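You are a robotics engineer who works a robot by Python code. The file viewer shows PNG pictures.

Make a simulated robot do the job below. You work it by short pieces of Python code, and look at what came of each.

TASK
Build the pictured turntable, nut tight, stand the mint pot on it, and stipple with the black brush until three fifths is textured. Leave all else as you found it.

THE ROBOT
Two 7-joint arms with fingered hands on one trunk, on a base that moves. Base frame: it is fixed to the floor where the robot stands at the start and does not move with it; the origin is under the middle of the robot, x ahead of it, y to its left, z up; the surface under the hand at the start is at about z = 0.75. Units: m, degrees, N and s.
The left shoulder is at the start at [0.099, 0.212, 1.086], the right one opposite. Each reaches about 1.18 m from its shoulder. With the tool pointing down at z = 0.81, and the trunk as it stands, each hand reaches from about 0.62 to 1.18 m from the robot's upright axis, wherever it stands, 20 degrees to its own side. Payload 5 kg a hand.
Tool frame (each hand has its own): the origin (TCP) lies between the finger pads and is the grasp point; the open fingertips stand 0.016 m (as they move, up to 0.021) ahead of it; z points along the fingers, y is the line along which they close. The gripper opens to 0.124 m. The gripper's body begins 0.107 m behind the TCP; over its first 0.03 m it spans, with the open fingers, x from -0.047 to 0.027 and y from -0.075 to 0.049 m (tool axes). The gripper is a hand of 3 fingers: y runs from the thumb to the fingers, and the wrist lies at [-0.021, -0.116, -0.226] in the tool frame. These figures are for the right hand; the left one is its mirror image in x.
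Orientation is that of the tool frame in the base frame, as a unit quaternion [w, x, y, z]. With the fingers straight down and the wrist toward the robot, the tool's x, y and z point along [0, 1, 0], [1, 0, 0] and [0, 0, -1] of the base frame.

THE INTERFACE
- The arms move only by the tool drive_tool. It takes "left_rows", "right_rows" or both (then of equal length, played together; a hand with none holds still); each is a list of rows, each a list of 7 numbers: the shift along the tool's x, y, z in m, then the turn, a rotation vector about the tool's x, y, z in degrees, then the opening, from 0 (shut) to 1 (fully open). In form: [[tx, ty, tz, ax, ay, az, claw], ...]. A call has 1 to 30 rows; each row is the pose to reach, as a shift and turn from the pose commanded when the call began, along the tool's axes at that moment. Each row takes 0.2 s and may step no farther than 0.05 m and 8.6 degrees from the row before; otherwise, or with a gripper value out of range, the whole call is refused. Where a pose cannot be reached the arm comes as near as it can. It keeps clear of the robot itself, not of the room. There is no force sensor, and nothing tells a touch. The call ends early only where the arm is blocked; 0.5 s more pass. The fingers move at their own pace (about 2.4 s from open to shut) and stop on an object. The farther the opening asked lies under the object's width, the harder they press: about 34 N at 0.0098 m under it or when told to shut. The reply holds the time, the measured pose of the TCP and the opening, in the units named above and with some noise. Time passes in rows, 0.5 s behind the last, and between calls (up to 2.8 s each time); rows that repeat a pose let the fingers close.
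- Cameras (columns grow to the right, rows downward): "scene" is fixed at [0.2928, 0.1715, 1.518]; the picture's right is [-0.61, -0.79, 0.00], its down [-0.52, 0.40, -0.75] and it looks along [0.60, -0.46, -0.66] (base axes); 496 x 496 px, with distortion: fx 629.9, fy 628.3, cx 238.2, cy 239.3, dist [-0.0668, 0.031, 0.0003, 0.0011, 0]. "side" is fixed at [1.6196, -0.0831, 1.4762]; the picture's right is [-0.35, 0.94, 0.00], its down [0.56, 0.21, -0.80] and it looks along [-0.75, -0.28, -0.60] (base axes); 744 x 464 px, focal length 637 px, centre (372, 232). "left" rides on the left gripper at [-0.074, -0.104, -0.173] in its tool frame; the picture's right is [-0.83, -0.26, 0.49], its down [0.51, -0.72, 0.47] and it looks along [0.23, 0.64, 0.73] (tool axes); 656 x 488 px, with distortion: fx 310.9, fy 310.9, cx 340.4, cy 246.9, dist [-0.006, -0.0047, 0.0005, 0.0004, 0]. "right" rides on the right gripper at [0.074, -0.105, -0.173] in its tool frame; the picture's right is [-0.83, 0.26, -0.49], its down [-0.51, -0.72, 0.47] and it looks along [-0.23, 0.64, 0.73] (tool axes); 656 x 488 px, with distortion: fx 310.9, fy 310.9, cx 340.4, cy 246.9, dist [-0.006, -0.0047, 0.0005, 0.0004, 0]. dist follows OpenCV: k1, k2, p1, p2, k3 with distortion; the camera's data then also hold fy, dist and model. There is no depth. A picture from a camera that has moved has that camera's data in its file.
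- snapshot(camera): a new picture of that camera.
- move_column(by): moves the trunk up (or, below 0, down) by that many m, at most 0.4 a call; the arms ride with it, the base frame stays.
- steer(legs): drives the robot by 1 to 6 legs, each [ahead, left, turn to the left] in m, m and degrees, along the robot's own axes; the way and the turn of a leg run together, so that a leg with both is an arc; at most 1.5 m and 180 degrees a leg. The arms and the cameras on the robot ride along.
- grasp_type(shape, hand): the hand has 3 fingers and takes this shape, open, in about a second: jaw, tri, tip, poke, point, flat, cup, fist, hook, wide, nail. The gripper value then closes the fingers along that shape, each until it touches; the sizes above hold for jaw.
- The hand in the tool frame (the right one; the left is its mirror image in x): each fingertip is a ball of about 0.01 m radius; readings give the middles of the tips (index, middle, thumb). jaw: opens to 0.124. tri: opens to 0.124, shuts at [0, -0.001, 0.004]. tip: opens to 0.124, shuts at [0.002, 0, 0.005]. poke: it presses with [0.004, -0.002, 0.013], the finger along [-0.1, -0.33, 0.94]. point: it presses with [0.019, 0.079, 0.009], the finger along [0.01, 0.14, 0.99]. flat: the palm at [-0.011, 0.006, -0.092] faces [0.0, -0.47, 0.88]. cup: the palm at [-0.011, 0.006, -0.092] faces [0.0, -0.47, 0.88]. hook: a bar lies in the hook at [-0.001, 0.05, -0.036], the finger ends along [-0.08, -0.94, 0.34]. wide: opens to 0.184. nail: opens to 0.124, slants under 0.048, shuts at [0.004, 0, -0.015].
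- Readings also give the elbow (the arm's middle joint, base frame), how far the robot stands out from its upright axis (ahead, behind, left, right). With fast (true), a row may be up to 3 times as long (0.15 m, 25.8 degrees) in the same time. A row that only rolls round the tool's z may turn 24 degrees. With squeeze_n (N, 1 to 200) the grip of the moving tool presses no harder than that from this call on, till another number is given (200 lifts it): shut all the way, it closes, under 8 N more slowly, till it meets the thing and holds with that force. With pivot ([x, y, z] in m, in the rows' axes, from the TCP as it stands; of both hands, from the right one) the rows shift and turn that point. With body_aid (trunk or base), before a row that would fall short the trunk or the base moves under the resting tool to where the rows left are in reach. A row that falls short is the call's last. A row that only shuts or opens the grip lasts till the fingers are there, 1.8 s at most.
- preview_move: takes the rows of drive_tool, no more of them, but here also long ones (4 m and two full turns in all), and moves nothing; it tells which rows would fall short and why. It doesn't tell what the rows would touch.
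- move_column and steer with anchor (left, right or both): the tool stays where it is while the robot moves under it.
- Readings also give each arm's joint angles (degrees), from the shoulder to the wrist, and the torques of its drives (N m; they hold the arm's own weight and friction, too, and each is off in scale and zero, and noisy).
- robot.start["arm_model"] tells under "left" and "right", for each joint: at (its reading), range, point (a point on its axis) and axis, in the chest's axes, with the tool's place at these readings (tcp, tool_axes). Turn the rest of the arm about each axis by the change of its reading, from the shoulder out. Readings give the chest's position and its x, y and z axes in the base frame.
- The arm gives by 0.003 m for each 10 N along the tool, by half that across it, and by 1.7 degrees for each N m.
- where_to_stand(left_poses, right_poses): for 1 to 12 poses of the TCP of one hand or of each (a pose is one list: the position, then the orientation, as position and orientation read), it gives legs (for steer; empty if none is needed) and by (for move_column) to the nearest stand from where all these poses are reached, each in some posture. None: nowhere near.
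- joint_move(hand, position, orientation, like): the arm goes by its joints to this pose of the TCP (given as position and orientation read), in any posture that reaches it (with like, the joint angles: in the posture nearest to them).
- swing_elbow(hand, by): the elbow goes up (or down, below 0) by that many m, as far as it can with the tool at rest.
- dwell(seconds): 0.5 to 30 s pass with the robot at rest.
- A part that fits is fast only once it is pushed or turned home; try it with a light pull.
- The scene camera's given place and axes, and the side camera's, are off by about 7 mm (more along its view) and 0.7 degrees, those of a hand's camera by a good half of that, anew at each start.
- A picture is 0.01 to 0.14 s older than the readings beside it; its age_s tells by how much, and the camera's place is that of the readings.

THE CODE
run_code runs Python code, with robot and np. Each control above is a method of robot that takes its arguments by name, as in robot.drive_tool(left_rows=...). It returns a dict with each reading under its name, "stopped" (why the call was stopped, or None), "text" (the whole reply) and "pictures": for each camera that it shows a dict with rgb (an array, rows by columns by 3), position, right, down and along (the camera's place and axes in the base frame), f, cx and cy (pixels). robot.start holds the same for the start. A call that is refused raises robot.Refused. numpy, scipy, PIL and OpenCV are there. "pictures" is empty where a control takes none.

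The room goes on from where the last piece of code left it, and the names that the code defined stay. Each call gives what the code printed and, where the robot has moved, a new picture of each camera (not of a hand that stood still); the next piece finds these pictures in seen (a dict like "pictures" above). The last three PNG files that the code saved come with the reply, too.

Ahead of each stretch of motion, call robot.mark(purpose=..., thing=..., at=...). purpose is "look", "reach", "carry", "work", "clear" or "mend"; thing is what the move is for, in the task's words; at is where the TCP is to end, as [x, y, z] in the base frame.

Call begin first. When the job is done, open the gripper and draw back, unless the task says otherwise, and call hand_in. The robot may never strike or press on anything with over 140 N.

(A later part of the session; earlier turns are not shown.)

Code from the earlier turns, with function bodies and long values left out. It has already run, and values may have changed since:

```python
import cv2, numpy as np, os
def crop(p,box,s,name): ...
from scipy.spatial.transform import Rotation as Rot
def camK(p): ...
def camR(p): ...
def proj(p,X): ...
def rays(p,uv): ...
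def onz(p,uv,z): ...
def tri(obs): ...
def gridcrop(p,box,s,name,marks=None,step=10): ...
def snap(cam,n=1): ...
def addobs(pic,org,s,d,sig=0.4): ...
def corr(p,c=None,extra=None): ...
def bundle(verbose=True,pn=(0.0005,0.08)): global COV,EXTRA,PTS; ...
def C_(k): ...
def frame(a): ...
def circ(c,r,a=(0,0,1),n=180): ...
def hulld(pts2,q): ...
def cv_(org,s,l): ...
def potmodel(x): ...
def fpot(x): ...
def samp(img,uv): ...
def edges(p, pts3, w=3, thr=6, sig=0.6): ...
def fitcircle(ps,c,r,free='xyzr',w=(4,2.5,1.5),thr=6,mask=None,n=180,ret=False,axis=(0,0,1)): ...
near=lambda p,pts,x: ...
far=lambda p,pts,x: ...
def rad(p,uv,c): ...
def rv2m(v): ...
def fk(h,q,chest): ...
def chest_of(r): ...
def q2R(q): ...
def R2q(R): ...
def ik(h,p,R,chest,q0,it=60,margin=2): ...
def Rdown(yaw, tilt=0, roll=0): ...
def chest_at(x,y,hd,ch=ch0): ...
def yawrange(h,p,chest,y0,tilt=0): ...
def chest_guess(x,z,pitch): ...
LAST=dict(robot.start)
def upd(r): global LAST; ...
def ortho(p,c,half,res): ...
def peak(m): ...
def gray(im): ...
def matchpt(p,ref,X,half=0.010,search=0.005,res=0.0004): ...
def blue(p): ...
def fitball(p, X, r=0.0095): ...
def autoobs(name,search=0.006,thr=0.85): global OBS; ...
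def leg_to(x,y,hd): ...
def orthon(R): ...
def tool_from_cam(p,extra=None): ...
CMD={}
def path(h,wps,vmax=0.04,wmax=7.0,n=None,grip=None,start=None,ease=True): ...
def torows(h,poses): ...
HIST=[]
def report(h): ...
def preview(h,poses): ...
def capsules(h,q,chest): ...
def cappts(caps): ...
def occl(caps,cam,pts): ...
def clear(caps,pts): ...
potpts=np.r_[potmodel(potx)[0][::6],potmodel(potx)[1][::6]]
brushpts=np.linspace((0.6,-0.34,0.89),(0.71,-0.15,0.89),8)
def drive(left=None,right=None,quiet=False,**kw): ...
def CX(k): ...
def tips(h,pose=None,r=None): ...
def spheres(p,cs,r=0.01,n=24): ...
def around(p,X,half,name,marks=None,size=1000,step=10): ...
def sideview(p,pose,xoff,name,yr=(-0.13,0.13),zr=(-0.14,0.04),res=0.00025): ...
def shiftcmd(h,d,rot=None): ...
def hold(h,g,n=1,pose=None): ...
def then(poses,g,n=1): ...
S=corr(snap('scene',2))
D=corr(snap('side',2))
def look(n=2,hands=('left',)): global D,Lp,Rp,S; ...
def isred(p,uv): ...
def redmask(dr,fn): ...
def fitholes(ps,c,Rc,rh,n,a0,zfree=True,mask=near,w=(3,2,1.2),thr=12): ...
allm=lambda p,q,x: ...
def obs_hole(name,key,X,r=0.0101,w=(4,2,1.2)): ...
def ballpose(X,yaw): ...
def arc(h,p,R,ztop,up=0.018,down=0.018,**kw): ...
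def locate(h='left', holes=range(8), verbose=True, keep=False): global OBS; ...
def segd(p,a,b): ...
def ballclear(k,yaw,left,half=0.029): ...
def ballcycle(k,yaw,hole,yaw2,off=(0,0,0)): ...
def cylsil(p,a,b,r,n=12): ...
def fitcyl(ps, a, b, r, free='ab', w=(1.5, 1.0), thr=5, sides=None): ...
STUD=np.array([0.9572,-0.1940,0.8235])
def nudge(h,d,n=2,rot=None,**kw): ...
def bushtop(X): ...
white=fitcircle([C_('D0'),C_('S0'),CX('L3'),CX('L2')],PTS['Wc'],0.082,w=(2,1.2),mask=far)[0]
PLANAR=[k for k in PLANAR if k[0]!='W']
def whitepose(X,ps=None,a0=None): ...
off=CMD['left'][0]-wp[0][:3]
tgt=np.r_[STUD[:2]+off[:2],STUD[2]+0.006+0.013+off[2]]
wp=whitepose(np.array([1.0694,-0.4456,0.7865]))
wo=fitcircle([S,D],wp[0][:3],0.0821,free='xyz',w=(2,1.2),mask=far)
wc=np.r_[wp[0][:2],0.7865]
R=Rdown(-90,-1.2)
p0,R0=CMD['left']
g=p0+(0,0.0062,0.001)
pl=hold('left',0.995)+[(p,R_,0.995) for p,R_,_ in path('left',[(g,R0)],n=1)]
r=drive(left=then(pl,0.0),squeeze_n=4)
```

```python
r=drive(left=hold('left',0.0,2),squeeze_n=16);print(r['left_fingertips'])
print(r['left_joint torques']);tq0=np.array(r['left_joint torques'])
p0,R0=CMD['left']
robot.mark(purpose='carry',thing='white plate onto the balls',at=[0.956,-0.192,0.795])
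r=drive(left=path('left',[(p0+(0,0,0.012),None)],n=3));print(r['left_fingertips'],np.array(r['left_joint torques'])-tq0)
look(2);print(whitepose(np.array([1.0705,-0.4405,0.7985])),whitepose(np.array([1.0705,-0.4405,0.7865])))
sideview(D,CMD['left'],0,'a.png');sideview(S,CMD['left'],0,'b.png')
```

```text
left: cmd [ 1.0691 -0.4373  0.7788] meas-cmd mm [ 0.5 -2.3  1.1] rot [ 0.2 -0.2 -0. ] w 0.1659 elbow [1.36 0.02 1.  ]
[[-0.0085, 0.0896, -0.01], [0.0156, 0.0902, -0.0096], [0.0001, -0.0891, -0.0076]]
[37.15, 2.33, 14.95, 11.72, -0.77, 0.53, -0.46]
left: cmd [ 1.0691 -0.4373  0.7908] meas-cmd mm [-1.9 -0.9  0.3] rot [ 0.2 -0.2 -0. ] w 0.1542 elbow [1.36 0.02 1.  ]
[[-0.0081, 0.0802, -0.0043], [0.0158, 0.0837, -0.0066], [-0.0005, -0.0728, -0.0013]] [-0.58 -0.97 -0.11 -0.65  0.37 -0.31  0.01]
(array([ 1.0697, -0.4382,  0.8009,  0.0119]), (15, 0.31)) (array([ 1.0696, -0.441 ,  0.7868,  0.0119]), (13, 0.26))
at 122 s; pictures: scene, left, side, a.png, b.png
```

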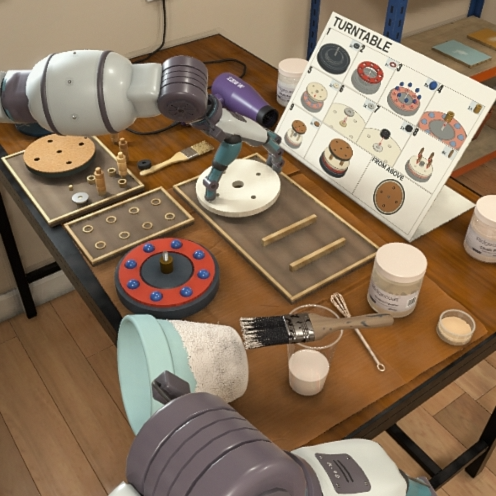

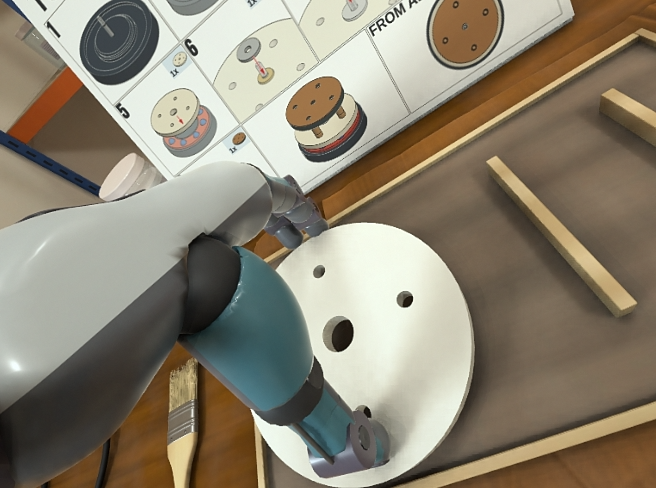

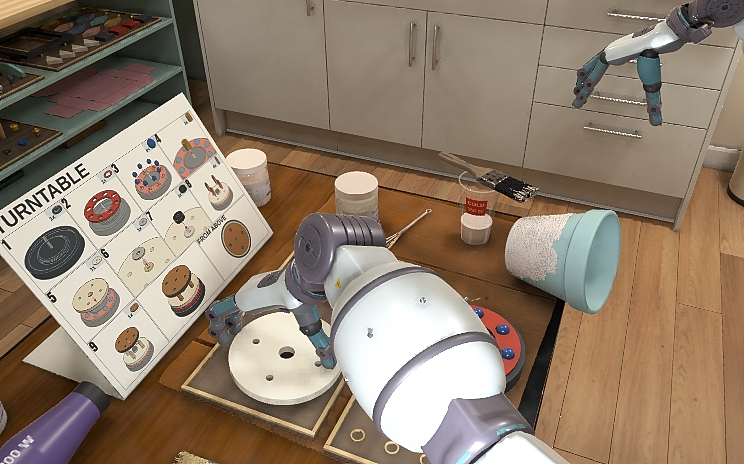

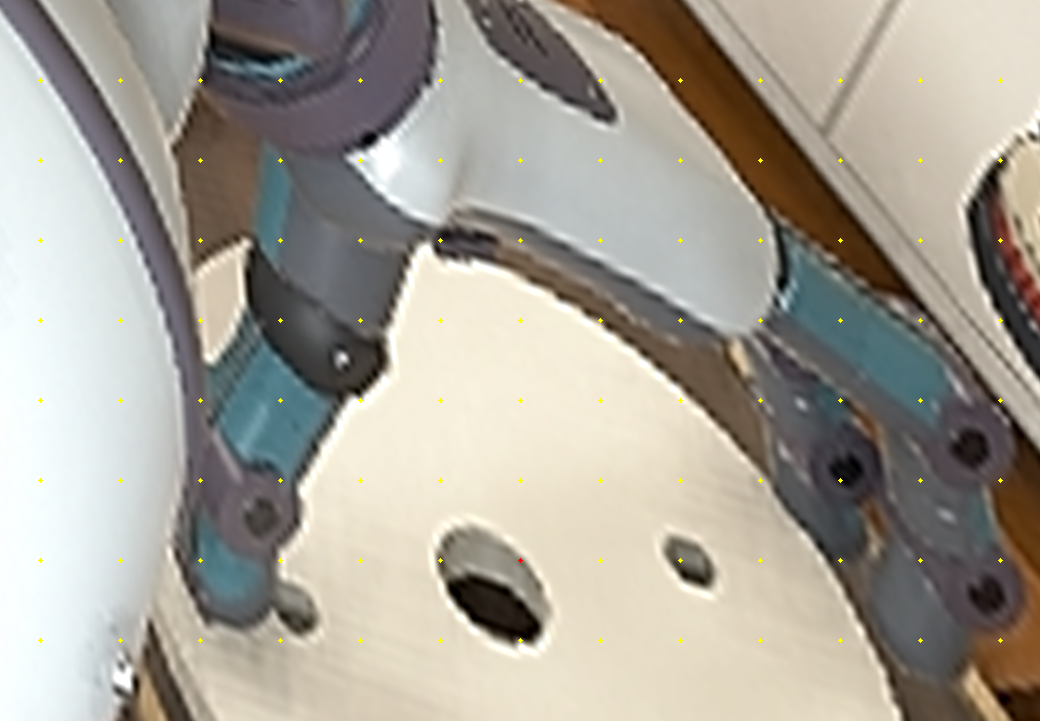

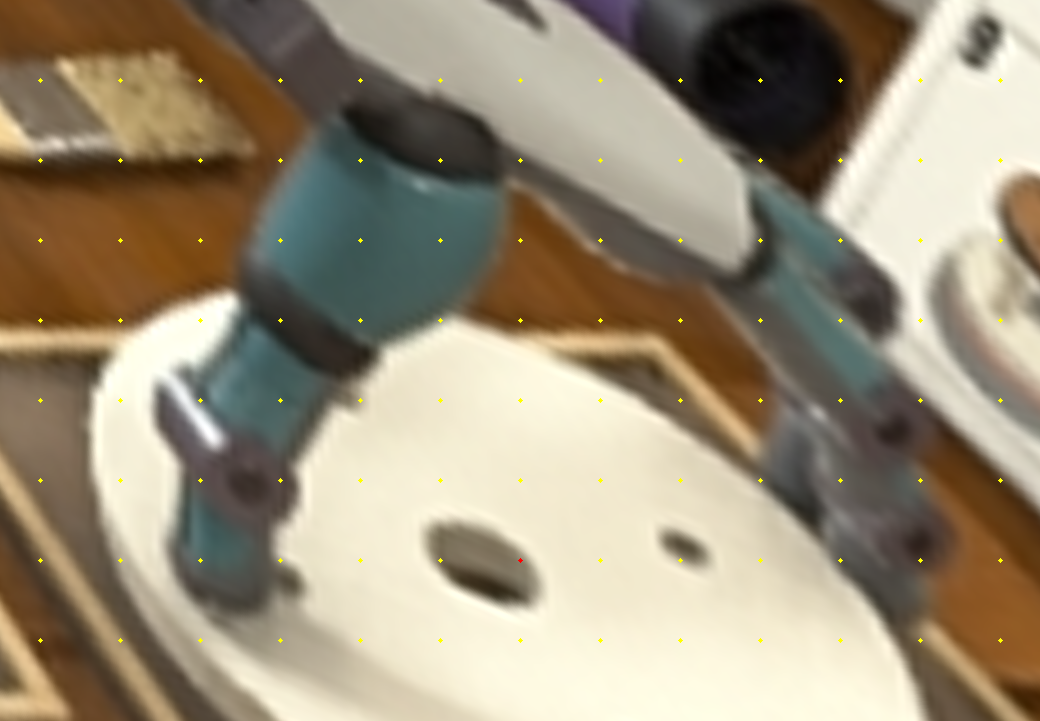

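```python
X,e=tri([(S,(238.0,184.6)),(D,(287,353))]);wp=whitepose(X);print(wp)
wo=fitcircle([S,D],wp[0][:3],0.0821,free='xyzab',w=(2,1.2),mask=far);print(wo)
wc=np.r_[wp[0][:2],0.7865]
R=Rdown(-90,-9.3);g=np.array([wc[0]-0.002,wc[1]+0.0105,0.7662])
tt=np.array([[-0.0086,0.1007,-0.0187],[0.0159,0.1014,-0.018],[0,-0.1032,-0.0197],[0,-0.078,-0.003]]);print(g+tt@R.T-np.r_[wc[:2],0])
robot.mark(purpose='mend',thing='white plate, grip anew',at=[float(a) for a in g])
pl=hold('left',1.0)+[(p,R_,1.0) for p,R_,_ in path('left',[(g+(0,0,0.022),R),(g,R)],vmax=0.008,wmax=4)]
r=drive(left=pl);print(r['left_fingertips'],tips('left'),r['left_joint torques'])
look(2);T=tips('left');print(whitepose(wc))
around(D,wc,0.13,'a.png',spheres(D,T));around(S,wc,0.13,'b.png',spheres(S,T))
```

```text
(array([ 1.0715, -0.4284,  0.7886,  0.0119]), (48, 0.14))
(array([ 1.0703, -0.4289,  0.7881,  0.0821, -0.0726, -0.0137]), (137, 0.16))
[[-0.0106 -0.0919  0.7684]
 [ 0.0139 -0.0925  0.7676]
 [-0.002   0.1092  0.8023]
 [-0.002   0.087   0.7818]]
left: cmd [ 1.0695 -0.4179  0.7662] meas-cmd mm [ 0.7 -1.6  2.9] rot [-0.8 -0.1  0.1] w 0.1834 elbow [1.35 0.02 1.  ]
[[-0.0077, 0.1008, -0.0191], [0.016, 0.102, -0.0193], [0.0006, -0.1029, -0.0196]] [[ 1.0618 -0.5204  0.7688]
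 [ 1.0855 -0.5217  0.7688]
 [ 1.0701 -0.3195  0.8022]] [35.06, 1.89, 13.19, 10.02, -0.18, 0.19, -0.35]
(array([ 1.0712, -0.4286,  0.7867,  0.0119]), (48, 0.11))
a.png org (196, 280) s 5.5
b.png org (170, 131) s 7.5
at 125 s; pictures: scene, left, side, a.png, b.png
```

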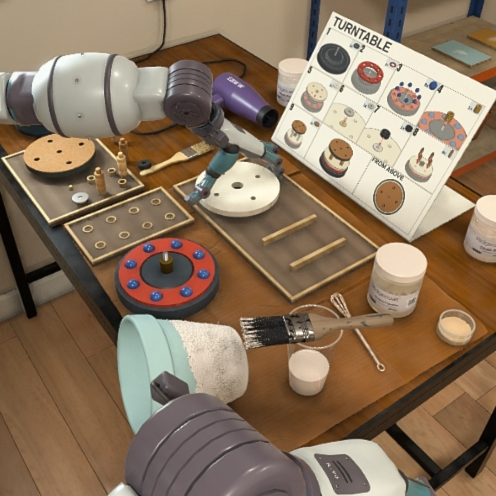

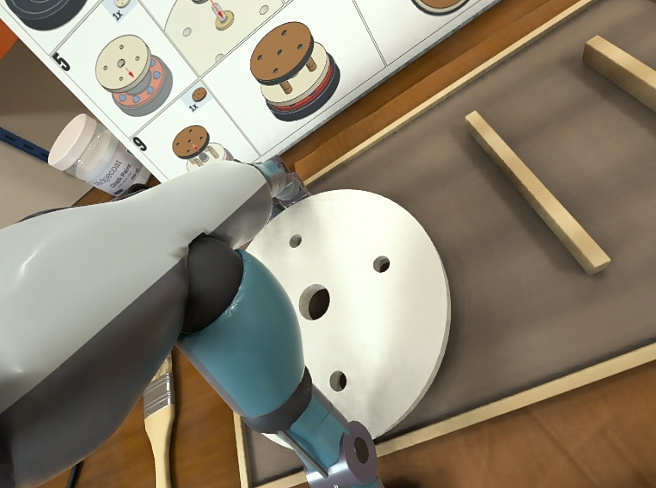

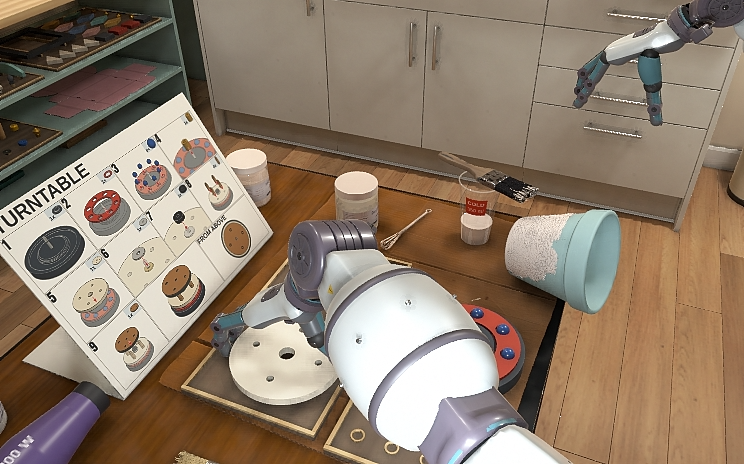

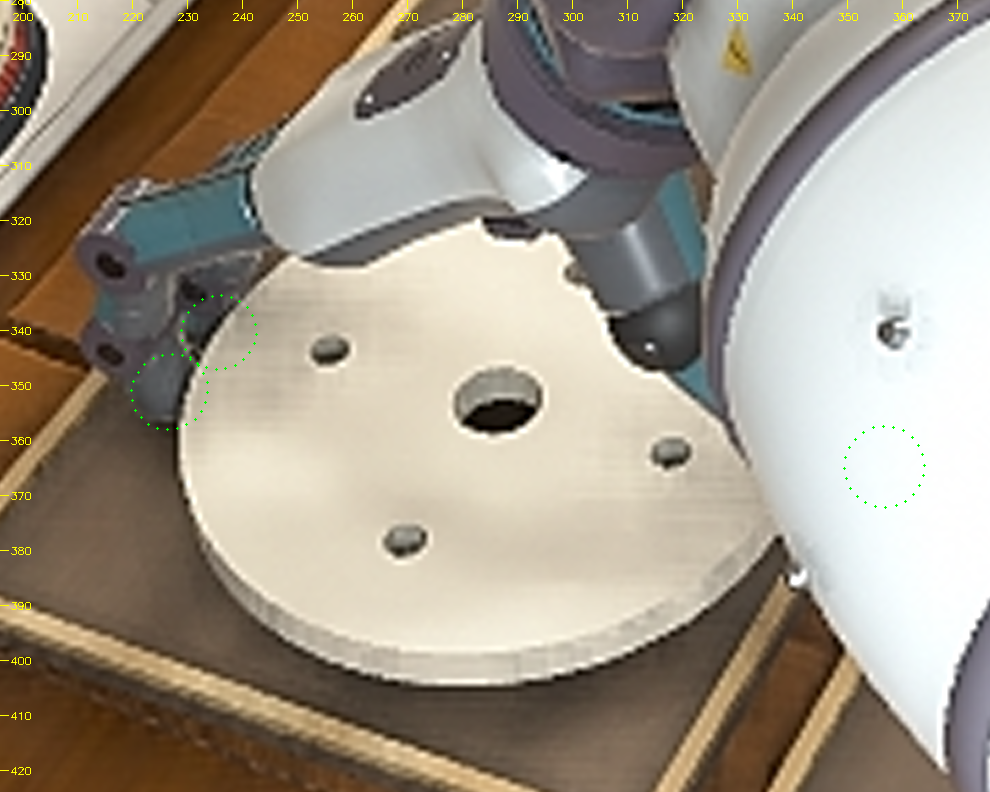

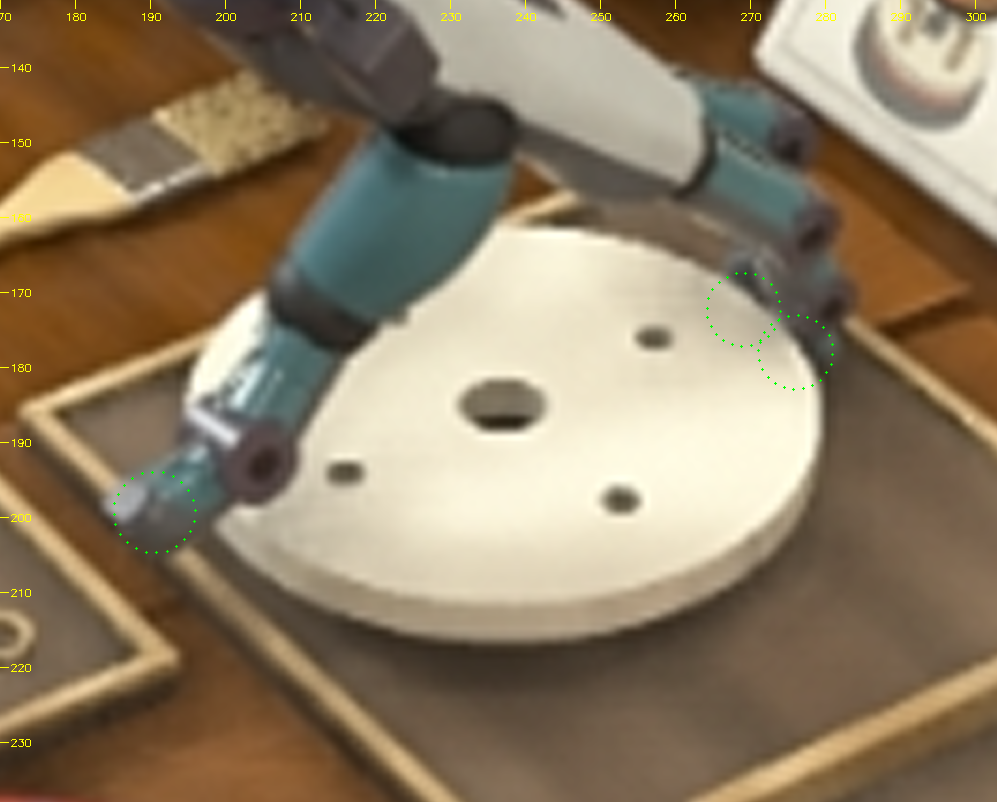

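```python
r=drive(left=hold('left',0.0,1),squeeze_n=4);print(r['left_fingertips'],r['left_joint torques'])
look(2);print(whitepose(wc))
sideview(D,CMD['left'],0,'a.png');sideview(S,CMD['left'],0,'b.png')
```

```text
left: cmd [ 1.0695 -0.4179  0.7662] meas-cmd mm [-0.5 -5.2  8.4] rot [-2.5 -0.2  0.1] w 0.17 elbow [1.36 0.02 1.  ]
[[-0.0081, 0.0947, -0.0138], [0.0161, 0.0971, -0.0107], [-0.0002, -0.0933, -0.0103]] [27.78, 1.06, 9.28, 8.59, 1.44, -1.37, -0.53]
(array([ 1.0714, -0.4272,  0.7867,  0.0119]), (48, 0.13))
at 131 s; pictures: scene, left, side, a.png, b.png
```

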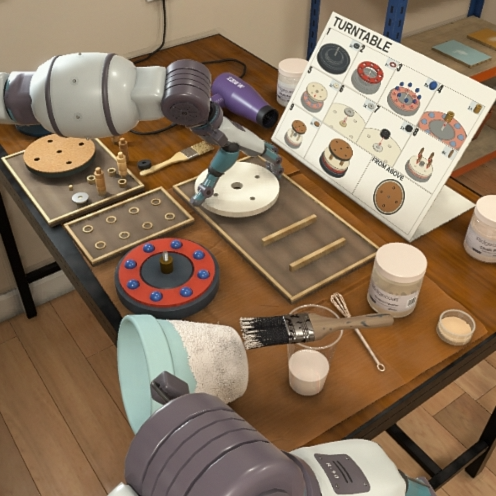

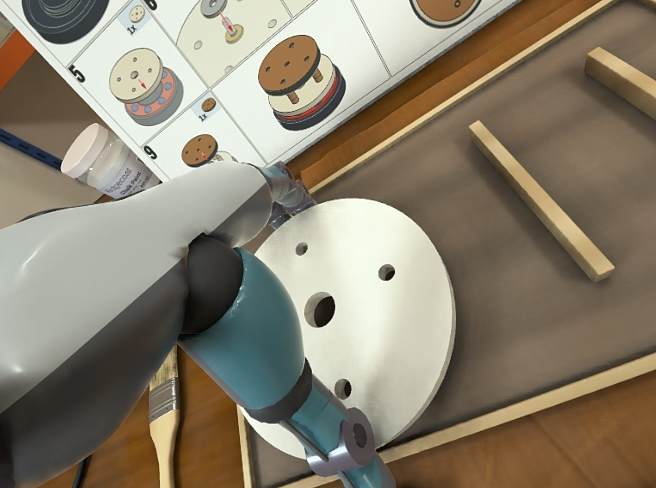

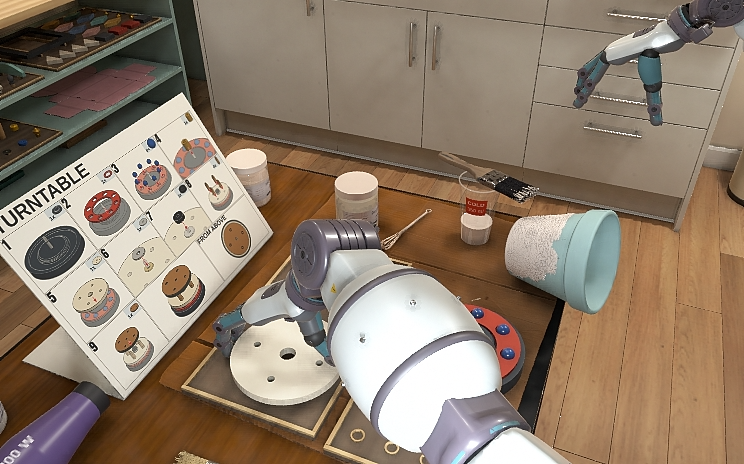

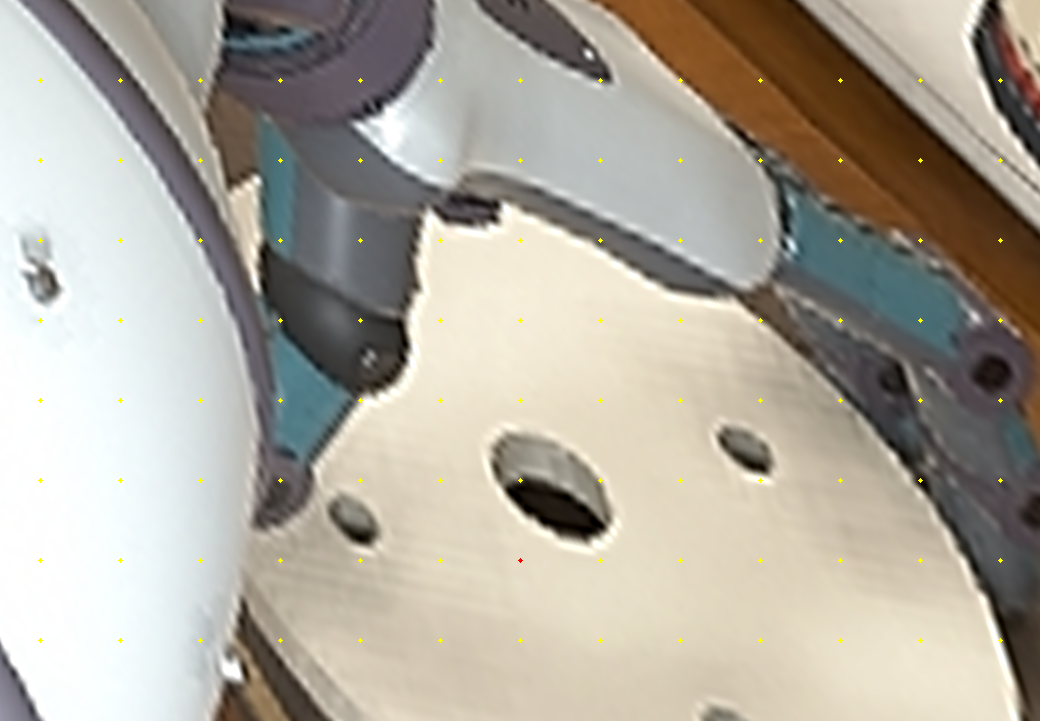

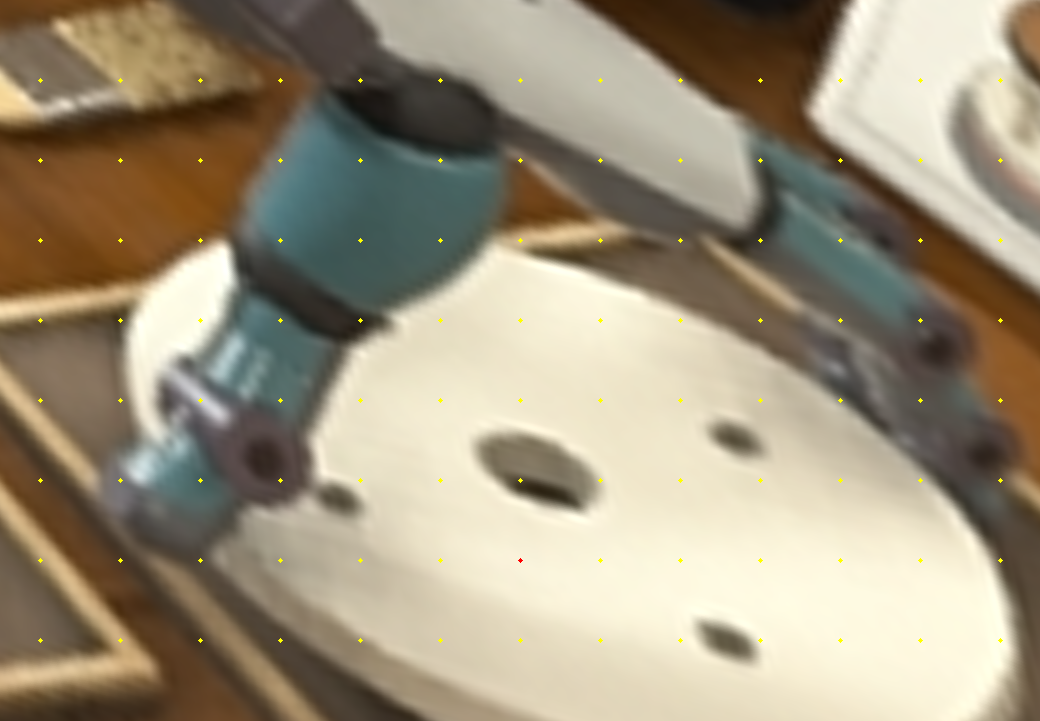

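```python
wc=np.array([1.0714,-0.4272,0.7867])
RL2=Rdown(-90,0,-13);RR2=Rdown(-90,0,13)
def duo(c,half,yaw=0):
    Rz=Rot.from_euler('z',yaw,degrees=True).as_matrix();c=np.array(c)
    return (c+Rz@[half,0,0]-Rz@RL2@[0,0,0.0045],Rz@RL2),(c+Rz@[-half,0,0]-Rz@RR2@[0,0,0.0045],Rz@RR2)
ch=chest_of(LAST)
lamp=np.array([[x,y,z] for y in np.linspace(-0.21,0.045,6) for x,z in((1.54,1.245),(1.57,1.16),(1.60,1.07))])
cuppts=np.r_[circ((0.645,-0.27,0.873),0.042,n=12),brushpts]
def simulate(h,poses,obs,q0=None,show=True):
    q=np.array(q0 if q0 is not None else LAST[h+'_joint angles'],float);m={k:9 for k in obs};ch=chest_of(LAST);emax=0;xmax=0
    for p,R,*_ in poses:
        q,e=ik(h,np.array(p),R,ch,q);c=capsules(h,q,ch);emax=max(emax,e);xmax=max(xmax,fk(h,q,ch)[2][3][0])
        for k,v in obs.items(): m[k]=min(m[k],clear(c,v))
    if show: print(h,'q',q.round(),'err %.4f'%emax,'elbow',fk(h,q,ch)[2][3].round(2),'xmax %.2f'%xmax,{k:round(float(v),3) for k,v in m.items()})
    return q
(l1,r1),(l2,r2)=duo(wc-(0,0,0.0065),0.097),duo((STUD[0],STUD[1],0.7965),0.083)
pr=path('right',[((0.56,-0.17,1.02),Rdown(-98)),((0.80,-0.36,0.98),Rdown(-92,0,8)),(r1[0]+(-0.006,0,0.05),RR2),r1])
q=simulate('right',pr,dict(pot=potpts,cup=cuppts))
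q=simulate('right',path('right',[(r1[0]+(0,0,0.06),None),(r2[0]+(0,0,0.045),None),r2],start=r1),dict(pot=potpts,cup=cuppts),q)
q=simulate('left',[l1],dict(lamp=lamp));q=simulate('left',[l2],dict(lamp=lamp),q)
print(len(pr),preview('right',pr))
```

```text
right q [ 61.  14. -39.  79.  21. -66.  40.] err 0.0001 elbow [0.67 0.06 0.93] xmax 0.67 {'pot': -0.068, 'cup': 0.001}
right q [ 38.  34. -33. 120.  21. -75.  48.] err 0.0002 elbow [0.52 0.24 0.89] xmax 0.67 {'pot': -0.062, 'cup': 0.002}
left q [ 66.  35. -48.  82.  41. -55.  39.] err 0.0000 elbow [1.44 0.08 1.  ] xmax 1.44 {'lamp': 0.08}
left q [ 51.  39. -51. 119.  21. -73.  64.] err 0.0001 elbow [1.47 0.17 0.95] xmax 1.47 {'lamp': 0.125}
22 every row is in reach
right fingertips at the last pose, as now bent (base frame): [[0.981, -0.498, 0.781], [0.957, -0.499, 0.775], [0.972, -0.355, 0.781]]
at 133 s; pictures: scene, side
```

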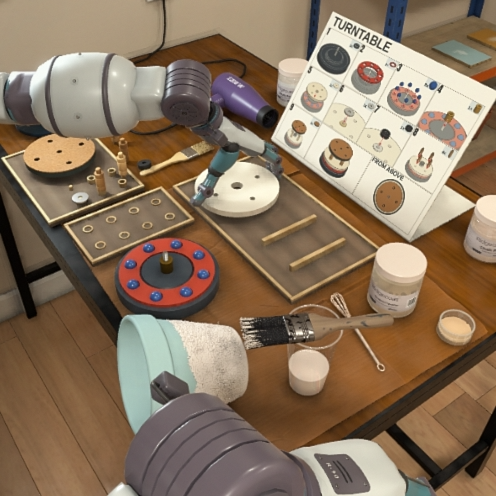

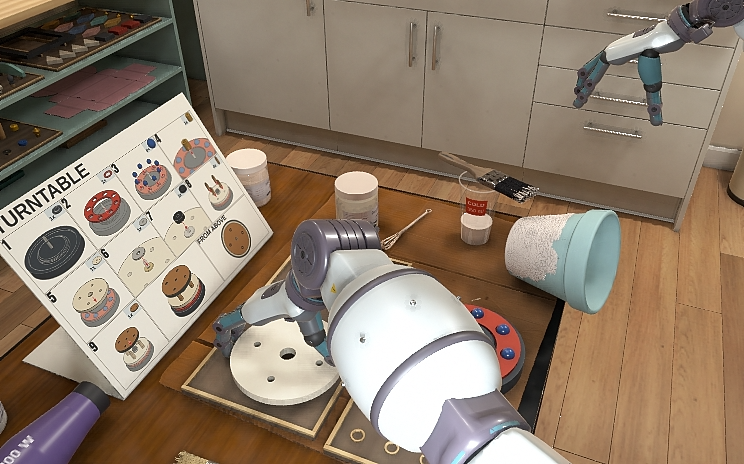

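```python
def nullscan(h,pose,q0,obs,ch=None):
    ch=ch or chest_of(LAST);p,R=pose;q0,e=ik(h,p,R,ch,q0,200);out=[]
    for sg in(-1,1):
        q=q0.copy();prev=None
        for it in range(60):
            t,TR,pts,axs=fk(h,q,ch);J=np.r_[np.cross(axs,t-pts).T,axs.T];n=np.linalg.svd(J)[2][-1]
            if prev is None:
                dz=np.cross(axs[:3],pts[3]-pts[:3]).T@n[:3];n=n*np.sign(dz[2])*sg
            elif n@prev<0: n=-n
            prev=n;q2,e=ik(h,p,R,ch,q+n*5)
            if e>5e-4 or np.abs(q2-q).max()<0.5: break
            q=q2;out.append((sg*(it+1),q.copy()))
    out.append((0,q0));out.sort(key=lambda a:a[0])
    for i,q in out[::3]:
        c=capsules(h,q,ch);print('  ',i,q.round(),fk(h,q,ch)[2][3].round(2),{k:round(float(clear(c,v)),3) for k,v in obs.items()})
    return out
for nm,ps in(('pick',r1),('place',r2)):
    print(nm);o=nullscan('right',ps,[60,20,-35,80,20,-66,40],dict(pot=potpts,cup=cuppts))
for hh,c,r in HIST:
    if hh=='left': print(c[0].round(3),r['left_elbow'],r['left_joint angles'])
```

```text
pick
   -16 [ 53. -21.  10.  79.  -9. -70.  -2.] [0.93 0.12 0.91] {'pot': 0.019, 'cup': 0.133}
   -13 [ 52. -14.   1.  79.  -4. -71.   6.] [0.88 0.12 0.89] {'pot': -0.017, 'cup': 0.11}
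   -10 [ 52.  -7.  -8.  79.   2. -71.  14.] [0.83 0.11 0.89] {'pot': -0.052, 'cup': 0.083}
   -7 [ 54.  -1. -16.  79.   8. -70.  22.] [0.78 0.1  0.89] {'pot': -0.079, 'cup': 0.055}
   -4 [ 56.   6. -25.  79.  14. -69.  29.] [0.73 0.09 0.9 ] {'pot': -0.092, 'cup': 0.028}
   -1 [ 60.  12. -35.  79.  19. -67.  37.] [0.69 0.07 0.92] {'pot': -0.08, 'cup': 0.006}
   2 [ 64.  17. -44.  79.  24. -64.  44.] [0.65 0.05 0.95] {'pot': -0.047, 'cup': -0.003}
   5 [ 69.  21. -54.  79.  29. -61.  51.] [0.62 0.03 0.98] {'pot': -0.014, 'cup': 0.005}
   8 [ 75.  24. -65.  79.  33. -57.  58.] [0.6  0.01 1.02] {'pot': 0.021, 'cup': 0.025}
   11 [ 81.  26. -75.  79.  37. -54.  65.] [ 0.58 -0.01  1.06] {'pot': 0.055, 'cup': 0.048}
   14 [ 88.  27. -86.  79.  40. -50.  71.] [ 0.58 -0.03  1.1 ] {'pot': 0.088, 'cup': 0.072}
   17 [ 95.  27. -96.  79.  43. -45.  77.] [ 0.58 -0.04  1.14] {'pot': 0.118, 'cup': 0.093}
   20 [ 101.   26. -107.   79.   45.  -41.   84.] [ 0.59 -0.06  1.18] {'pot': 0.139, 'cup': 0.114}
   23 [ 107.   24. -117.   79.   47.  -36.   91.] [ 0.6  -0.07  1.22] {'pot': 0.155, 'cup': 0.134}
   26 [ 113.   21. -127.   79.   48.  -32.   99.] [ 0.62 -0.08  1.26] {'pot': 0.165, 'cup': 0.151}
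   29 [ 118.   17. -136.   79.   47.  -27.  108.] [ 0.65 -0.09  1.29] {'pot': 0.175, 'cup': 0.162}
   32 [ 121.   12. -144.   79.   45.  -22.  118.] [ 0.68 -0.1   1.32] {'pot': 0.183, 'cup': 0.172}
place
   -20 [ 27. -21.  10. 119.  -2. -86. -12.] [0.93 0.31 0.84] {'pot': 0.006, 'cup': 0.077}
   -17 [ 26. -14.   5. 119.   1. -86.  -4.] [0.88 0.31 0.82] {'pot': -0.0, 'cup': 0.077}
   -14 [ 26.  -5.  -1. 119.   5. -85.   5.] [0.81 0.31 0.81] {'pot': -0.007, 'cup': 0.077}
   -11 [ 27.   3.  -7. 119.   9. -84.  15.] [0.74 0.31 0.81] {'pot': -0.012, 'cup': 0.077}
   -8 [ 28.  12. -13. 119.  13. -82.  24.] [0.67 0.3  0.82] {'pot': -0.016, 'cup': 0.077}
   -5 [ 31.  21. -20. 119.  16. -80.  33.] [0.61 0.28 0.84] {'pot': -0.015, 'cup': 0.077}
   -2 [ 35.  29. -27. 119.  19. -77.  42.] [0.55 0.26 0.87] {'pot': -0.013, 'cup': 0.077}
   1 [ 40.  35. -35. 119.  21. -74.  51.] [0.51 0.23 0.91] {'pot': -0.006, 'cup': 0.077}
   4 [ 46.  41. -44. 119.  23. -71.  59.] [0.47 0.21 0.95] {'pot': 0.002, 'cup': 0.077}
   7 [ 53.  46. -54. 119.  24. -68.  66.] [0.44 0.18 0.99] {'pot': 0.01, 'cup': 0.077}
   10 [ 61.  49. -64. 119.  25. -65.  73.] [0.43 0.16 1.03] {'pot': 0.019, 'cup': 0.077}
   13 [ 69.  51. -74. 119.  25. -62.  79.] [0.41 0.13 1.06] {'pot': 0.027, 'cup': 0.077}
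   16 [ 78.  52. -84. 119.  25. -60.  85.] [0.41 0.11 1.1 ] {'pot': 0.029, 'cup': 0.077}
   19 [ 86.  52. -95. 119.  25. -58.  91.] [0.41 0.09 1.14] {'pot': 0.029, 'cup': 0.077}
   22 [  95.   51. -105.  119.   25.  -55.   97.] [0.41 0.07 1.17] {'pot': 0.029, 'cup': 0.077}
   25 [ 103.   49. -115.  119.   24.  -53.  104.] [0.42 0.05 1.21] {'pot': 0.029, 'cup': 0.077}
   28 [ 111.   47. -125.  119.   22.  -50.  111.] [0.44 0.03 1.25] {'pot': 0.029, 'cup': 0.077}
   31 [ 118.   43. -134.  119.   20.  -48.  120.] [0.46 0.   1.29] {'pot': 0.029, 'cup': 0.077}
   34 [ 124.   38. -142.  119.   17.  -45.  129.] [ 0.49 -0.02  1.33] {'pot': 0.029, 'cup': 0.077}
[ 0.886 -0.436  0.82 ] [1.228, -0.0174, 1.008] [75.6, 8.3, -58.1, 72.2, 18.2, -74.4, 51.7]
[ 0.884 -0.435  0.769] [1.2142, -0.0067, 0.9887] [73.0, 7.2, -58.7, 68.6, 15.6, -70.0, 52.4]
[ 0.956 -0.191  0.79 ] [1.3704, 0.1038, 0.927] [58.1, 26.1, -61.7, 113.8, 10.3, -89.5, 64.3]
[ 0.955 -0.194  0.78 ] [1.3714, 0.1078, 0.9275] [57.6, 26.0, -61.9, 112.7, 9.7, -88.4, 64.3]
[ 1.02 -0.23  0.86] [1.4411, 0.0903, 0.9851] [63.8, 35.5, -56.1, 116.3, 27.5, -80.6, 46.9]
[ 1.077 -0.275  0.805] [1.4815, 0.1091, 1.008] [63.8, 41.1, -56.6, 105.7, 40.5, -61.8, 25.2]
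[ 1.077 -0.275  0.777] [1.4334, 0.1152, 0.9591] [58.3, 34.1, -54.3, 106.3, 16.7, -78.6, 58.1]
[ 0.955 -0.257  0.805] [1.3603, 0.0767, 0.9474] [62.2, 24.6, -58.8, 106.1, 16.0, -83.6, 55.5]
[ 0.956 -0.255  0.799] [1.3586, 0.0793, 0.9442] [61.8, 24.7, -58.8, 106.1, 15.8, -83.2, 55.6]
[ 1.097 -0.243  0.777] [1.5064, 0.1416, 1.0069] [59.8, 44.8, -56.7, 108.4, 39.5, -58.1, 24.8]
[ 0.912 -0.235  0.799] [1.3416, 0.0726, 0.942] [62.7, 22.2, -61.9, 106.2, 15.8, -82.4, 54.7]
[ 1.134 -0.28   0.777] [1.4514, 0.1323, 0.9612] [56.6, 36.4, -51.1, 106.8, 14.3, -83.4, 65.8]
[ 1.001 -0.24   0.799] [1.3951, 0.1041, 0.949] [59.4, 29.3, -57.6, 110.6, 14.5, -84.9, 59.9]
[ 1.151 -0.245  0.777] [1.5173, 0.1678, 0.999] [55.3, 46.5, -52.3, 111.4, 27.3, -65.9, 45.4]
[ 0.895 -0.19   0.799] [1.3588, 0.0804, 0.9443] [61.9, 24.6, -64.2, 111.4, 19.1, -78.6, 47.9]
[ 1.098 -0.195  0.777] [1.527, 0.1649, 1.0134] [57.2, 48.4, -57.8, 114.7, 37.1, -57.5, 28.1]
[ 0.916 -0.146  0.799] [1.4065, 0.0987, 0.9542] [61.0, 31.1, -64.7, 116.9, 27.9, -70.7, 34.1]
[ 1.1   -0.147  0.777] [1.5559, 0.1747, 1.0394] [59.1, 53.5, -61.7, 117.8, 50.0, -51.0, 9.3]
[ 0.962 -0.13   0.799] [1.4626, 0.1191, 0.9808] [60.7, 38.6, -63.8, 119.4, 37.6, -63.7, 22.1]
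[ 1.154 -0.149  0.777] [1.5802, 0.1889, 1.0759] [61.0, 58.8, -62.5, 113.9, 67.5, -46.3, -12.9]
[ 1.021 -0.197  0.799] [1.4886, 0.0933, 1.0306] [68.8, 42.5, -64.9, 106.6, 66.6, -55.5, -14.1]
[ 1.154 -0.097  0.792] [1.5839, 0.1829, 1.0846] [63.8, 58.9, -63.4, 112.9, 90.1, -57.8, -52.1]
[ 1.154 -0.095  0.766] [1.5791, 0.1837, 1.0771] [62.8, 58.3, -65.1, 111.3, 89.4, -55.8, -53.5]
[ 1.006 -0.15   0.804] [1.4911, 0.1015, 1.0274] [67.6, 43.3, -65.8, 111.3, 67.9, -56.7, -17.5]
[ 1.006 -0.148  0.799] [1.4939, 0.1037, 1.0299] [67.2, 43.5, -65.8, 111.6, 67.6, -56.3, -17.5]
[ 1.257 -0.114  0.811] [1.6331, 0.2818, 1.1306] [46.9, 71.8, -51.7, 127.2, 36.0, -49.8, 42.2]
[ 1.257 -0.116  0.778] [1.6276, 0.2767, 1.1165] [46.1, 70.2, -54.0, 124.3, 32.8, -47.5, 43.0]
[ 0.956 -0.194  0.85 ] [1.3852, 0.0777, 0.9597] [63.3, 27.9, -61.3, 117.7, 17.3, -91.2, 61.0]
[ 0.956 -0.197  0.847] [1.3848, 0.0748, 0.9573] [63.3, 27.8, -61.3, 117.1, 17.3, -90.8, 60.8]
[ 0.956 -0.197  0.838] [1.3872, 0.0808, 0.954] [62.7, 27.8, -61.5, 116.5, 16.6, -89.9, 60.8]
[ 0.956 -0.197  0.804] [1.3822, 0.0913, 0.9481] [60.9, 27.9, -62.9, 114.2, 14.5, -86.5, 61.3]
[ 0.99  -0.27   0.865] [1.3864, 0.0543, 0.9841] [67.2, 28.1, -57.6, 109.5, 21.7, -88.0, 57.4]
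[ 1.067 -0.441  0.799] [1.3598, 0.0206, 1.0032] [71.8, 24.4, -54.9, 79.7, 25.4, -68.5, 45.4]
[ 1.067 -0.445  0.775] [1.3555, 0.0221, 1.0018] [71.6, 23.8, -56.0, 77.0, 25.2, -65.9, 45.4]
[ 1.067 -0.445  0.795] [1.3571, 0.0194, 1.0046] [72.3, 24.2, -55.4, 78.7, 25.8, -67.7, 45.1]
[ 1.069 -0.443  0.778] [1.3532, 0.0195, 1.0001] [71.9, 23.6, -55.5, 76.6, 26.2, -67.0, 44.2]
[ 1.069 -0.437  0.779] [1.3561, 0.0246, 0.9986] [71.3, 24.1, -55.4, 78.1, 25.8, -67.6, 44.8]
[ 1.069 -0.437  0.779] [1.3558, 0.0233, 0.9973] [71.4, 24.1, -55.4, 78.1, 26.0, -67.7, 44.7]
[ 1.069 -0.437  0.791] [1.3597, 0.0219, 1.0024] [71.8, 24.4, -55.0, 79.1, 26.4, -68.9, 44.6]
[ 1.069 -0.418  0.766] [1.3529, 0.0192, 1.0024] [72.3, 23.4, -55.5, 76.1, 31.7, -72.1, 42.4]
[ 1.069 -0.418  0.766] [1.3567, 0.0213, 1.0038] [72.2, 23.8, -55.6, 77.0, 30.5, -71.3, 43.1]
at 133 s; pictures: none, as the robot has not moved
```

```python
ch=chest_of(LAST)
H=[(c,r) for hh,c,r in HIST if hh=='left']
prev=((np.array([1.1176,-0.2865,1.153]),Rdown(-90)),[77.6,26.7,-29.0,115.1,34.8,-114.4,39.7])
for c,r in H[:30]:
    q=np.array(prev[1])
    for p,R,_ in path('left',[c],start=prev[0],vmax=0.02): q,e=ik('left',p,R,ch,q)
    print(fk('left',q,ch)[2][3].round(2),np.round(r['left_elbow'],2),round(q[2]),r['left_joint angles'][2]);prev=(c,r['left_joint angles'])
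q=np.array([62.2,49.6,-11.9,128.3,52.1,-107.9,37.3])
for p,R,_ in path('right',[((0.48,-0.11,1.07),Rdown(-100)),((0.43,-0.05,0.94),Rdown(-105))],start=(np.array([0.664,-0.186,1.14]),Rdown(-90))): q,e=ik('right',p,R,ch,q)
print(q.round(),LAST['right_joint angles'])
PT=np.array([0.019,0.0775,-0.001])
for tilt,roll,yaw in((-30,10,-90),(-30,0,-70)):
  R=Rdown(yaw,tilt,roll)
  for nm,c in(('pick',wc-(0.09,0,0.0065)),('place',np.array([STUD[0]-0.09,STUD[1],0.7965]))):
    print(tilt,roll,yaw,nm);o=nullscan('right',(c-R@PT,R),[60,20,-35,80,20,-66,40],dict(pot=potpts,cup=cuppts))
```

```text
[1.21 0.   0.98] [ 1.23 -0.02  1.01] -50 -58.1
[ 1.22 -0.01  0.99] [ 1.21 -0.01  0.99] -59 -58.7
[1.37 0.11 0.92] [1.37 0.1  0.93] -61 -61.7
[1.37 0.11 0.93] [1.37 0.11 0.93] -62 -61.9
[1.45 0.09 0.99] [1.44 0.09 0.99] -57 -56.1
[1.48 0.11 1.01] [1.48 0.11 1.01] -57 -56.6
[1.43 0.12 0.95] [1.43 0.12 0.96] -53 -54.3
[1.36 0.08 0.95] [1.36 0.08 0.95] -59 -58.8
[1.36 0.08 0.94] [1.36 0.08 0.94] -59 -58.8
[1.51 0.14 1.01] [1.51 0.14 1.01] -59 -56.7
[1.33 0.08 0.93] [1.34 0.07 0.94] -60 -61.9
[1.45 0.13 0.96] [1.45 0.13 0.96] -52 -51.1
[1.39 0.1  0.94] [1.4  0.1  0.95] -57 -57.6
[1.52 0.17 1.  ] [1.52 0.17 1.  ] -54 -52.3
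[1.35 0.09 0.94] [1.36 0.08 0.94] -63 -64.2
[1.53 0.16 1.02] [1.53 0.16 1.01] -60 -57.8
[1.41 0.1  0.95] [1.41 0.1  0.95] -64 -64.7
[1.56 0.17 1.05] [1.56 0.17 1.04] -64 -61.7
[1.46 0.12 0.98] [1.46 0.12 0.98] -64 -63.8
[1.58 0.19 1.08] [1.58 0.19 1.08] -64 -62.5
[1.49 0.09 1.03] [1.49 0.09 1.03] -65 -64.9
[1.58 0.18 1.09] [1.58 0.18 1.08] -64 -63.4
[1.58 0.19 1.08] [1.58 0.18 1.08] -64 -65.1
[1.49 0.1  1.03] [1.49 0.1  1.03] -66 -65.8
[1.49 0.1  1.03] [1.49 0.1  1.03] -66 -65.8
[1.63 0.28 1.13] [1.63 0.28 1.13] -51 -51.7
[1.63 0.28 1.11] [1.63 0.28 1.12] -53 -54.0
[1.38 0.08 0.95] [1.39 0.08 0.96] -59 -61.3
[1.38 0.08 0.96] [1.38 0.07 0.96] -61 -61.3
[1.38 0.08 0.96] [1.39 0.08 0.95] -62 -61.5
[  5.  42.  35. 129.  43. -87.  18.] [0.7, 46.0, 35.7, 129.0, 45.3, -83.4, 21.3]
-30 10 -90 pick
   -18 [  62.  -21.   13.   72.  -17. -101.    2.] [0.93 0.06 0.96] {'pot': 0.042, 'cup': 0.149}
   -15 [  62.  -16.    5.   72.   -9. -103.    8.] [0.89 0.06 0.94] {'pot': 0.013, 'cup': 0.121}
   -12 [  61.  -10.   -3.   72.    1. -103.   14.] [0.85 0.05 0.94] {'pot': -0.017, 'cup': 0.09}
   -9 [  62.   -5.  -11.   72.   10. -102.   20.] [0.81 0.05 0.93] {'pot': -0.04, 'cup': 0.06}
   -6 [  64.    1.  -19.   72.   19. -101.   26.] [0.77 0.04 0.94] {'pot': -0.052, 'cup': 0.034}
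   -3 [ 66.   6. -28.  72.  28. -98.  32.] [0.73 0.03 0.95] {'pot': -0.048, 'cup': 0.017}
   0 [ 69.  11. -37.  72.  37. -95.  37.] [0.69 0.01 0.97] {'pot': -0.025, 'cup': 0.011}
   3 [ 73.  15. -46.  72.  45. -91.  42.] [0.66 0.   1.  ] {'pot': 0.007, 'cup': 0.02}
   6 [ 77.  19. -56.  72.  53. -86.  46.] [ 0.64 -0.01  1.03] {'pot': 0.042, 'cup': 0.04}
   9 [ 83.  22. -65.  72.  60. -81.  49.] [ 0.62 -0.03  1.06] {'pot': 0.076, 'cup': 0.067}
   12 [ 88.  24. -76.  72.  67. -76.  52.] [ 0.61 -0.04  1.1 ] {'pot': 0.11, 'cup': 0.095}
   15 [ 94.  24. -86.  72.  74. -70.  54.] [ 0.6  -0.05  1.14] {'pot': 0.141, 'cup': 0.123}
   18 [100.  24. -96.  72.  81. -65.  55.] [ 0.6  -0.06  1.18] {'pot': 0.17, 'cup': 0.152}
   21 [ 106.   23. -106.   72.   89.  -59.   56.] [ 0.61 -0.07  1.22] {'pot': 0.198, 'cup': 0.173}
   24 [ 111.   21. -116.   72.   96.  -53.   56.] [ 0.62 -0.08  1.25] {'pot': 0.212, 'cup': 0.192}
   27 [ 116.   19. -126.   72.  105.  -47.   54.] [ 0.64 -0.09  1.29] {'pot': 0.212, 'cup': 0.203}
   30 [ 120.   15. -134.   72.  114.  -42.   52.] [ 0.66 -0.09  1.32] {'pot': 0.212, 'cup': 0.212}
   33 [ 124.   12. -142.   72.  124.  -37.   48.] [ 0.69 -0.1   1.34] {'pot': 0.212, 'cup': 0.218}
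-30 10 -90 place
   -5 [  40.   21.  -19.  116.   33. -113.   38.] [0.61 0.21 0.86] {'pot': -0.007, 'cup': 0.077}
   -2 [  43.   27.  -24.  116.   39. -109.   44.] [0.56 0.2  0.89] {'pot': 0.002, 'cup': 0.079}
   1 [  47.   33.  -32.  116.   45. -103.   50.] [0.52 0.18 0.92] {'pot': 0.002, 'cup': 0.08}
   4 [ 52.  39. -40. 116.  51. -98.  55.] [0.48 0.16 0.96] {'pot': 0.002, 'cup': 0.08}
   7 [ 59.  44. -49. 116.  55. -92.  60.] [0.45 0.14 1.  ] {'pot': 0.002, 'cup': 0.08}
   10 [ 66.  48. -59. 116.  59. -86.  64.] [0.43 0.13 1.04] {'pot': 0.002, 'cup': 0.08}
   13 [ 74.  50. -69. 116.  62. -81.  67.] [0.42 0.11 1.09] {'pot': 0.002, 'cup': 0.08}
   16 [ 83.  52. -80. 116.  64. -75.  69.] [0.41 0.09 1.13] {'pot': 0.002, 'cup': 0.08}
   19 [ 91.  52. -90. 116.  67. -70.  72.] [0.41 0.08 1.16] {'pot': 0.002, 'cup': 0.08}
   22 [ 100.   52. -101.  116.   69.  -65.   74.] [0.41 0.06 1.2 ] {'pot': 0.002, 'cup': 0.08}
   25 [ 109.   50. -111.  116.   71.  -59.   76.] [0.42 0.05 1.24] {'pot': 0.002, 'cup': 0.08}
   28 [ 117.   48. -122.  116.   73.  -53.   79.] [0.43 0.03 1.28] {'pot': 0.002, 'cup': 0.08}
   31 [ 124.   44. -131.  116.   75.  -47.   81.] [0.45 0.01 1.33] {'pot': 0.002, 'cup': 0.08}
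   34 [ 131.   39. -141.  116.   78.  -39.   84.] [ 0.48 -0.    1.37] {'pot': 0.002, 'cup': 0.08}
-30 0 -70 pick
   -21 [  66.  -21.   12.   67.  -22. -100.  -22.] [0.93 0.04 0.98] {'pot': 0.056, 'cup': 0.157}
   -18 [  65.  -17.    6.   67.  -15. -102.  -18.] [0.9  0.04 0.97] {'pot': 0.032, 'cup': 0.134}
   -15 [  65.  -12.   -3.   67.   -6. -103.  -12.] [0.86 0.03 0.96] {'pot': 0.003, 'cup': 0.105}
   -12 [  66.   -6.  -11.   67.    4. -103.   -6.] [0.83 0.03 0.96] {'pot': -0.019, 'cup': 0.078}
   -9 [  67.   -1.  -20.   67.   13. -102.   -0.] [0.79 0.02 0.96] {'pot': -0.032, 'cup': 0.054}
   -6 [  69.    4.  -28.   67.   23. -100.    5.] [0.75 0.01 0.97] {'pot': -0.03, 'cup': 0.036}
   -3 [ 72.   8. -37.  67.  32. -97.  10.] [ 0.72 -0.    0.99] {'pot': -0.014, 'cup': 0.03}
   0 [ 76.  12. -46.  67.  41. -94.  15.] [ 0.69 -0.02  1.01] {'pot': 0.015, 'cup': 0.037}
   3 [ 80.  15. -56.  67.  49. -90.  19.] [ 0.67 -0.03  1.04] {'pot': 0.048, 'cup': 0.054}
   6 [ 85.  18. -66.  67.  57. -85.  23.] [ 0.65 -0.04  1.08] {'pot': 0.082, 'cup': 0.078}
   9 [ 90.  20. -76.  67.  65. -80.  25.] [ 0.64 -0.05  1.11] {'pot': 0.115, 'cup': 0.104}
   12 [ 96.  21. -86.  67.  72. -75.  27.] [ 0.63 -0.07  1.15] {'pot': 0.147, 'cup': 0.131}
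   15 [101.  20. -96.  67.  80. -70.  29.] [ 0.63 -0.08  1.18] {'pot': 0.177, 'cup': 0.16}
   18 [ 106.   19. -106.   67.   88.  -64.   29.] [ 0.64 -0.08  1.22] {'pot': 0.188, 'cup': 0.189}
   21 [ 112.   17. -116.   67.   96.  -59.   29.] [ 0.65 -0.09  1.25] {'pot': 0.188, 'cup': 0.211}
   24 [ 116.   15. -126.   67.  105.  -53.   28.] [ 0.67 -0.1   1.29] {'pot': 0.188, 'cup': 0.219}
   27 [ 120.   12. -135.   67.  114.  -48.   26.] [ 0.69 -0.1   1.31] {'pot': 0.188, 'cup': 0.219}
   30 [ 123.    8. -143.   67.  124.  -44.   22.] [ 0.72 -0.1   1.34] {'pot': 0.188, 'cup': 0.219}
-30 0 -70 place
   -5 [  47.   25.  -27.  113.   35. -113.   18.] [0.58 0.17 0.89] {'pot': -0.012, 'cup': 0.072}
   -2 [  51.   31.  -34.  113.   41. -109.   24.] [0.54 0.15 0.92] {'pot': -0.012, 'cup': 0.076}
   1 [  56.   36.  -42.  113.   47. -103.   29.] [0.5  0.14 0.96] {'pot': -0.012, 'cup': 0.085}
   4 [ 62.  41. -51. 113.  53. -98.  34.] [0.47 0.12 1.  ] {'pot': -0.012, 'cup': 0.095}
   7 [ 69.  45. -60. 113.  57. -92.  38.] [0.45 0.1  1.05] {'pot': -0.012, 'cup': 0.096}
   10 [ 77.  47. -70. 113.  61. -87.  41.] [0.44 0.08 1.09] {'pot': -0.012, 'cup': 0.096}
   13 [ 86.  49. -81. 113.  64. -81.  44.] [0.43 0.07 1.13] {'pot': -0.012, 'cup': 0.096}
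   16 [ 94.  49. -91. 113.  67. -76.  47.] [0.43 0.05 1.17] {'pot': -0.012, 'cup': 0.096}
   19 [ 102.   48. -102.  113.   70.  -70.   49.] [0.43 0.04 1.21] {'pot': -0.012, 'cup': 0.096}
   22 [ 111.   47. -112.  113.   73.  -64.   51.] [0.44 0.02 1.25] {'pot': -0.012, 'cup': 0.096}
   25 [ 118.   44. -122.  113.   75.  -58.   53.] [0.46 0.01 1.3 ] {'pot': -0.012, 'cup': 0.096}
   28 [ 126.   40. -132.  113.   78.  -51.   55.] [ 0.48 -0.01  1.34] {'pot': -0.012, 'cup': 0.096}
   31 [ 132.   35. -141.  113.   82.  -43.   57.] [ 0.51 -0.02  1.39] {'pot': -0.012, 'cup': 0.096}
at 133 s; pictures: none, as the robot has not moved
```

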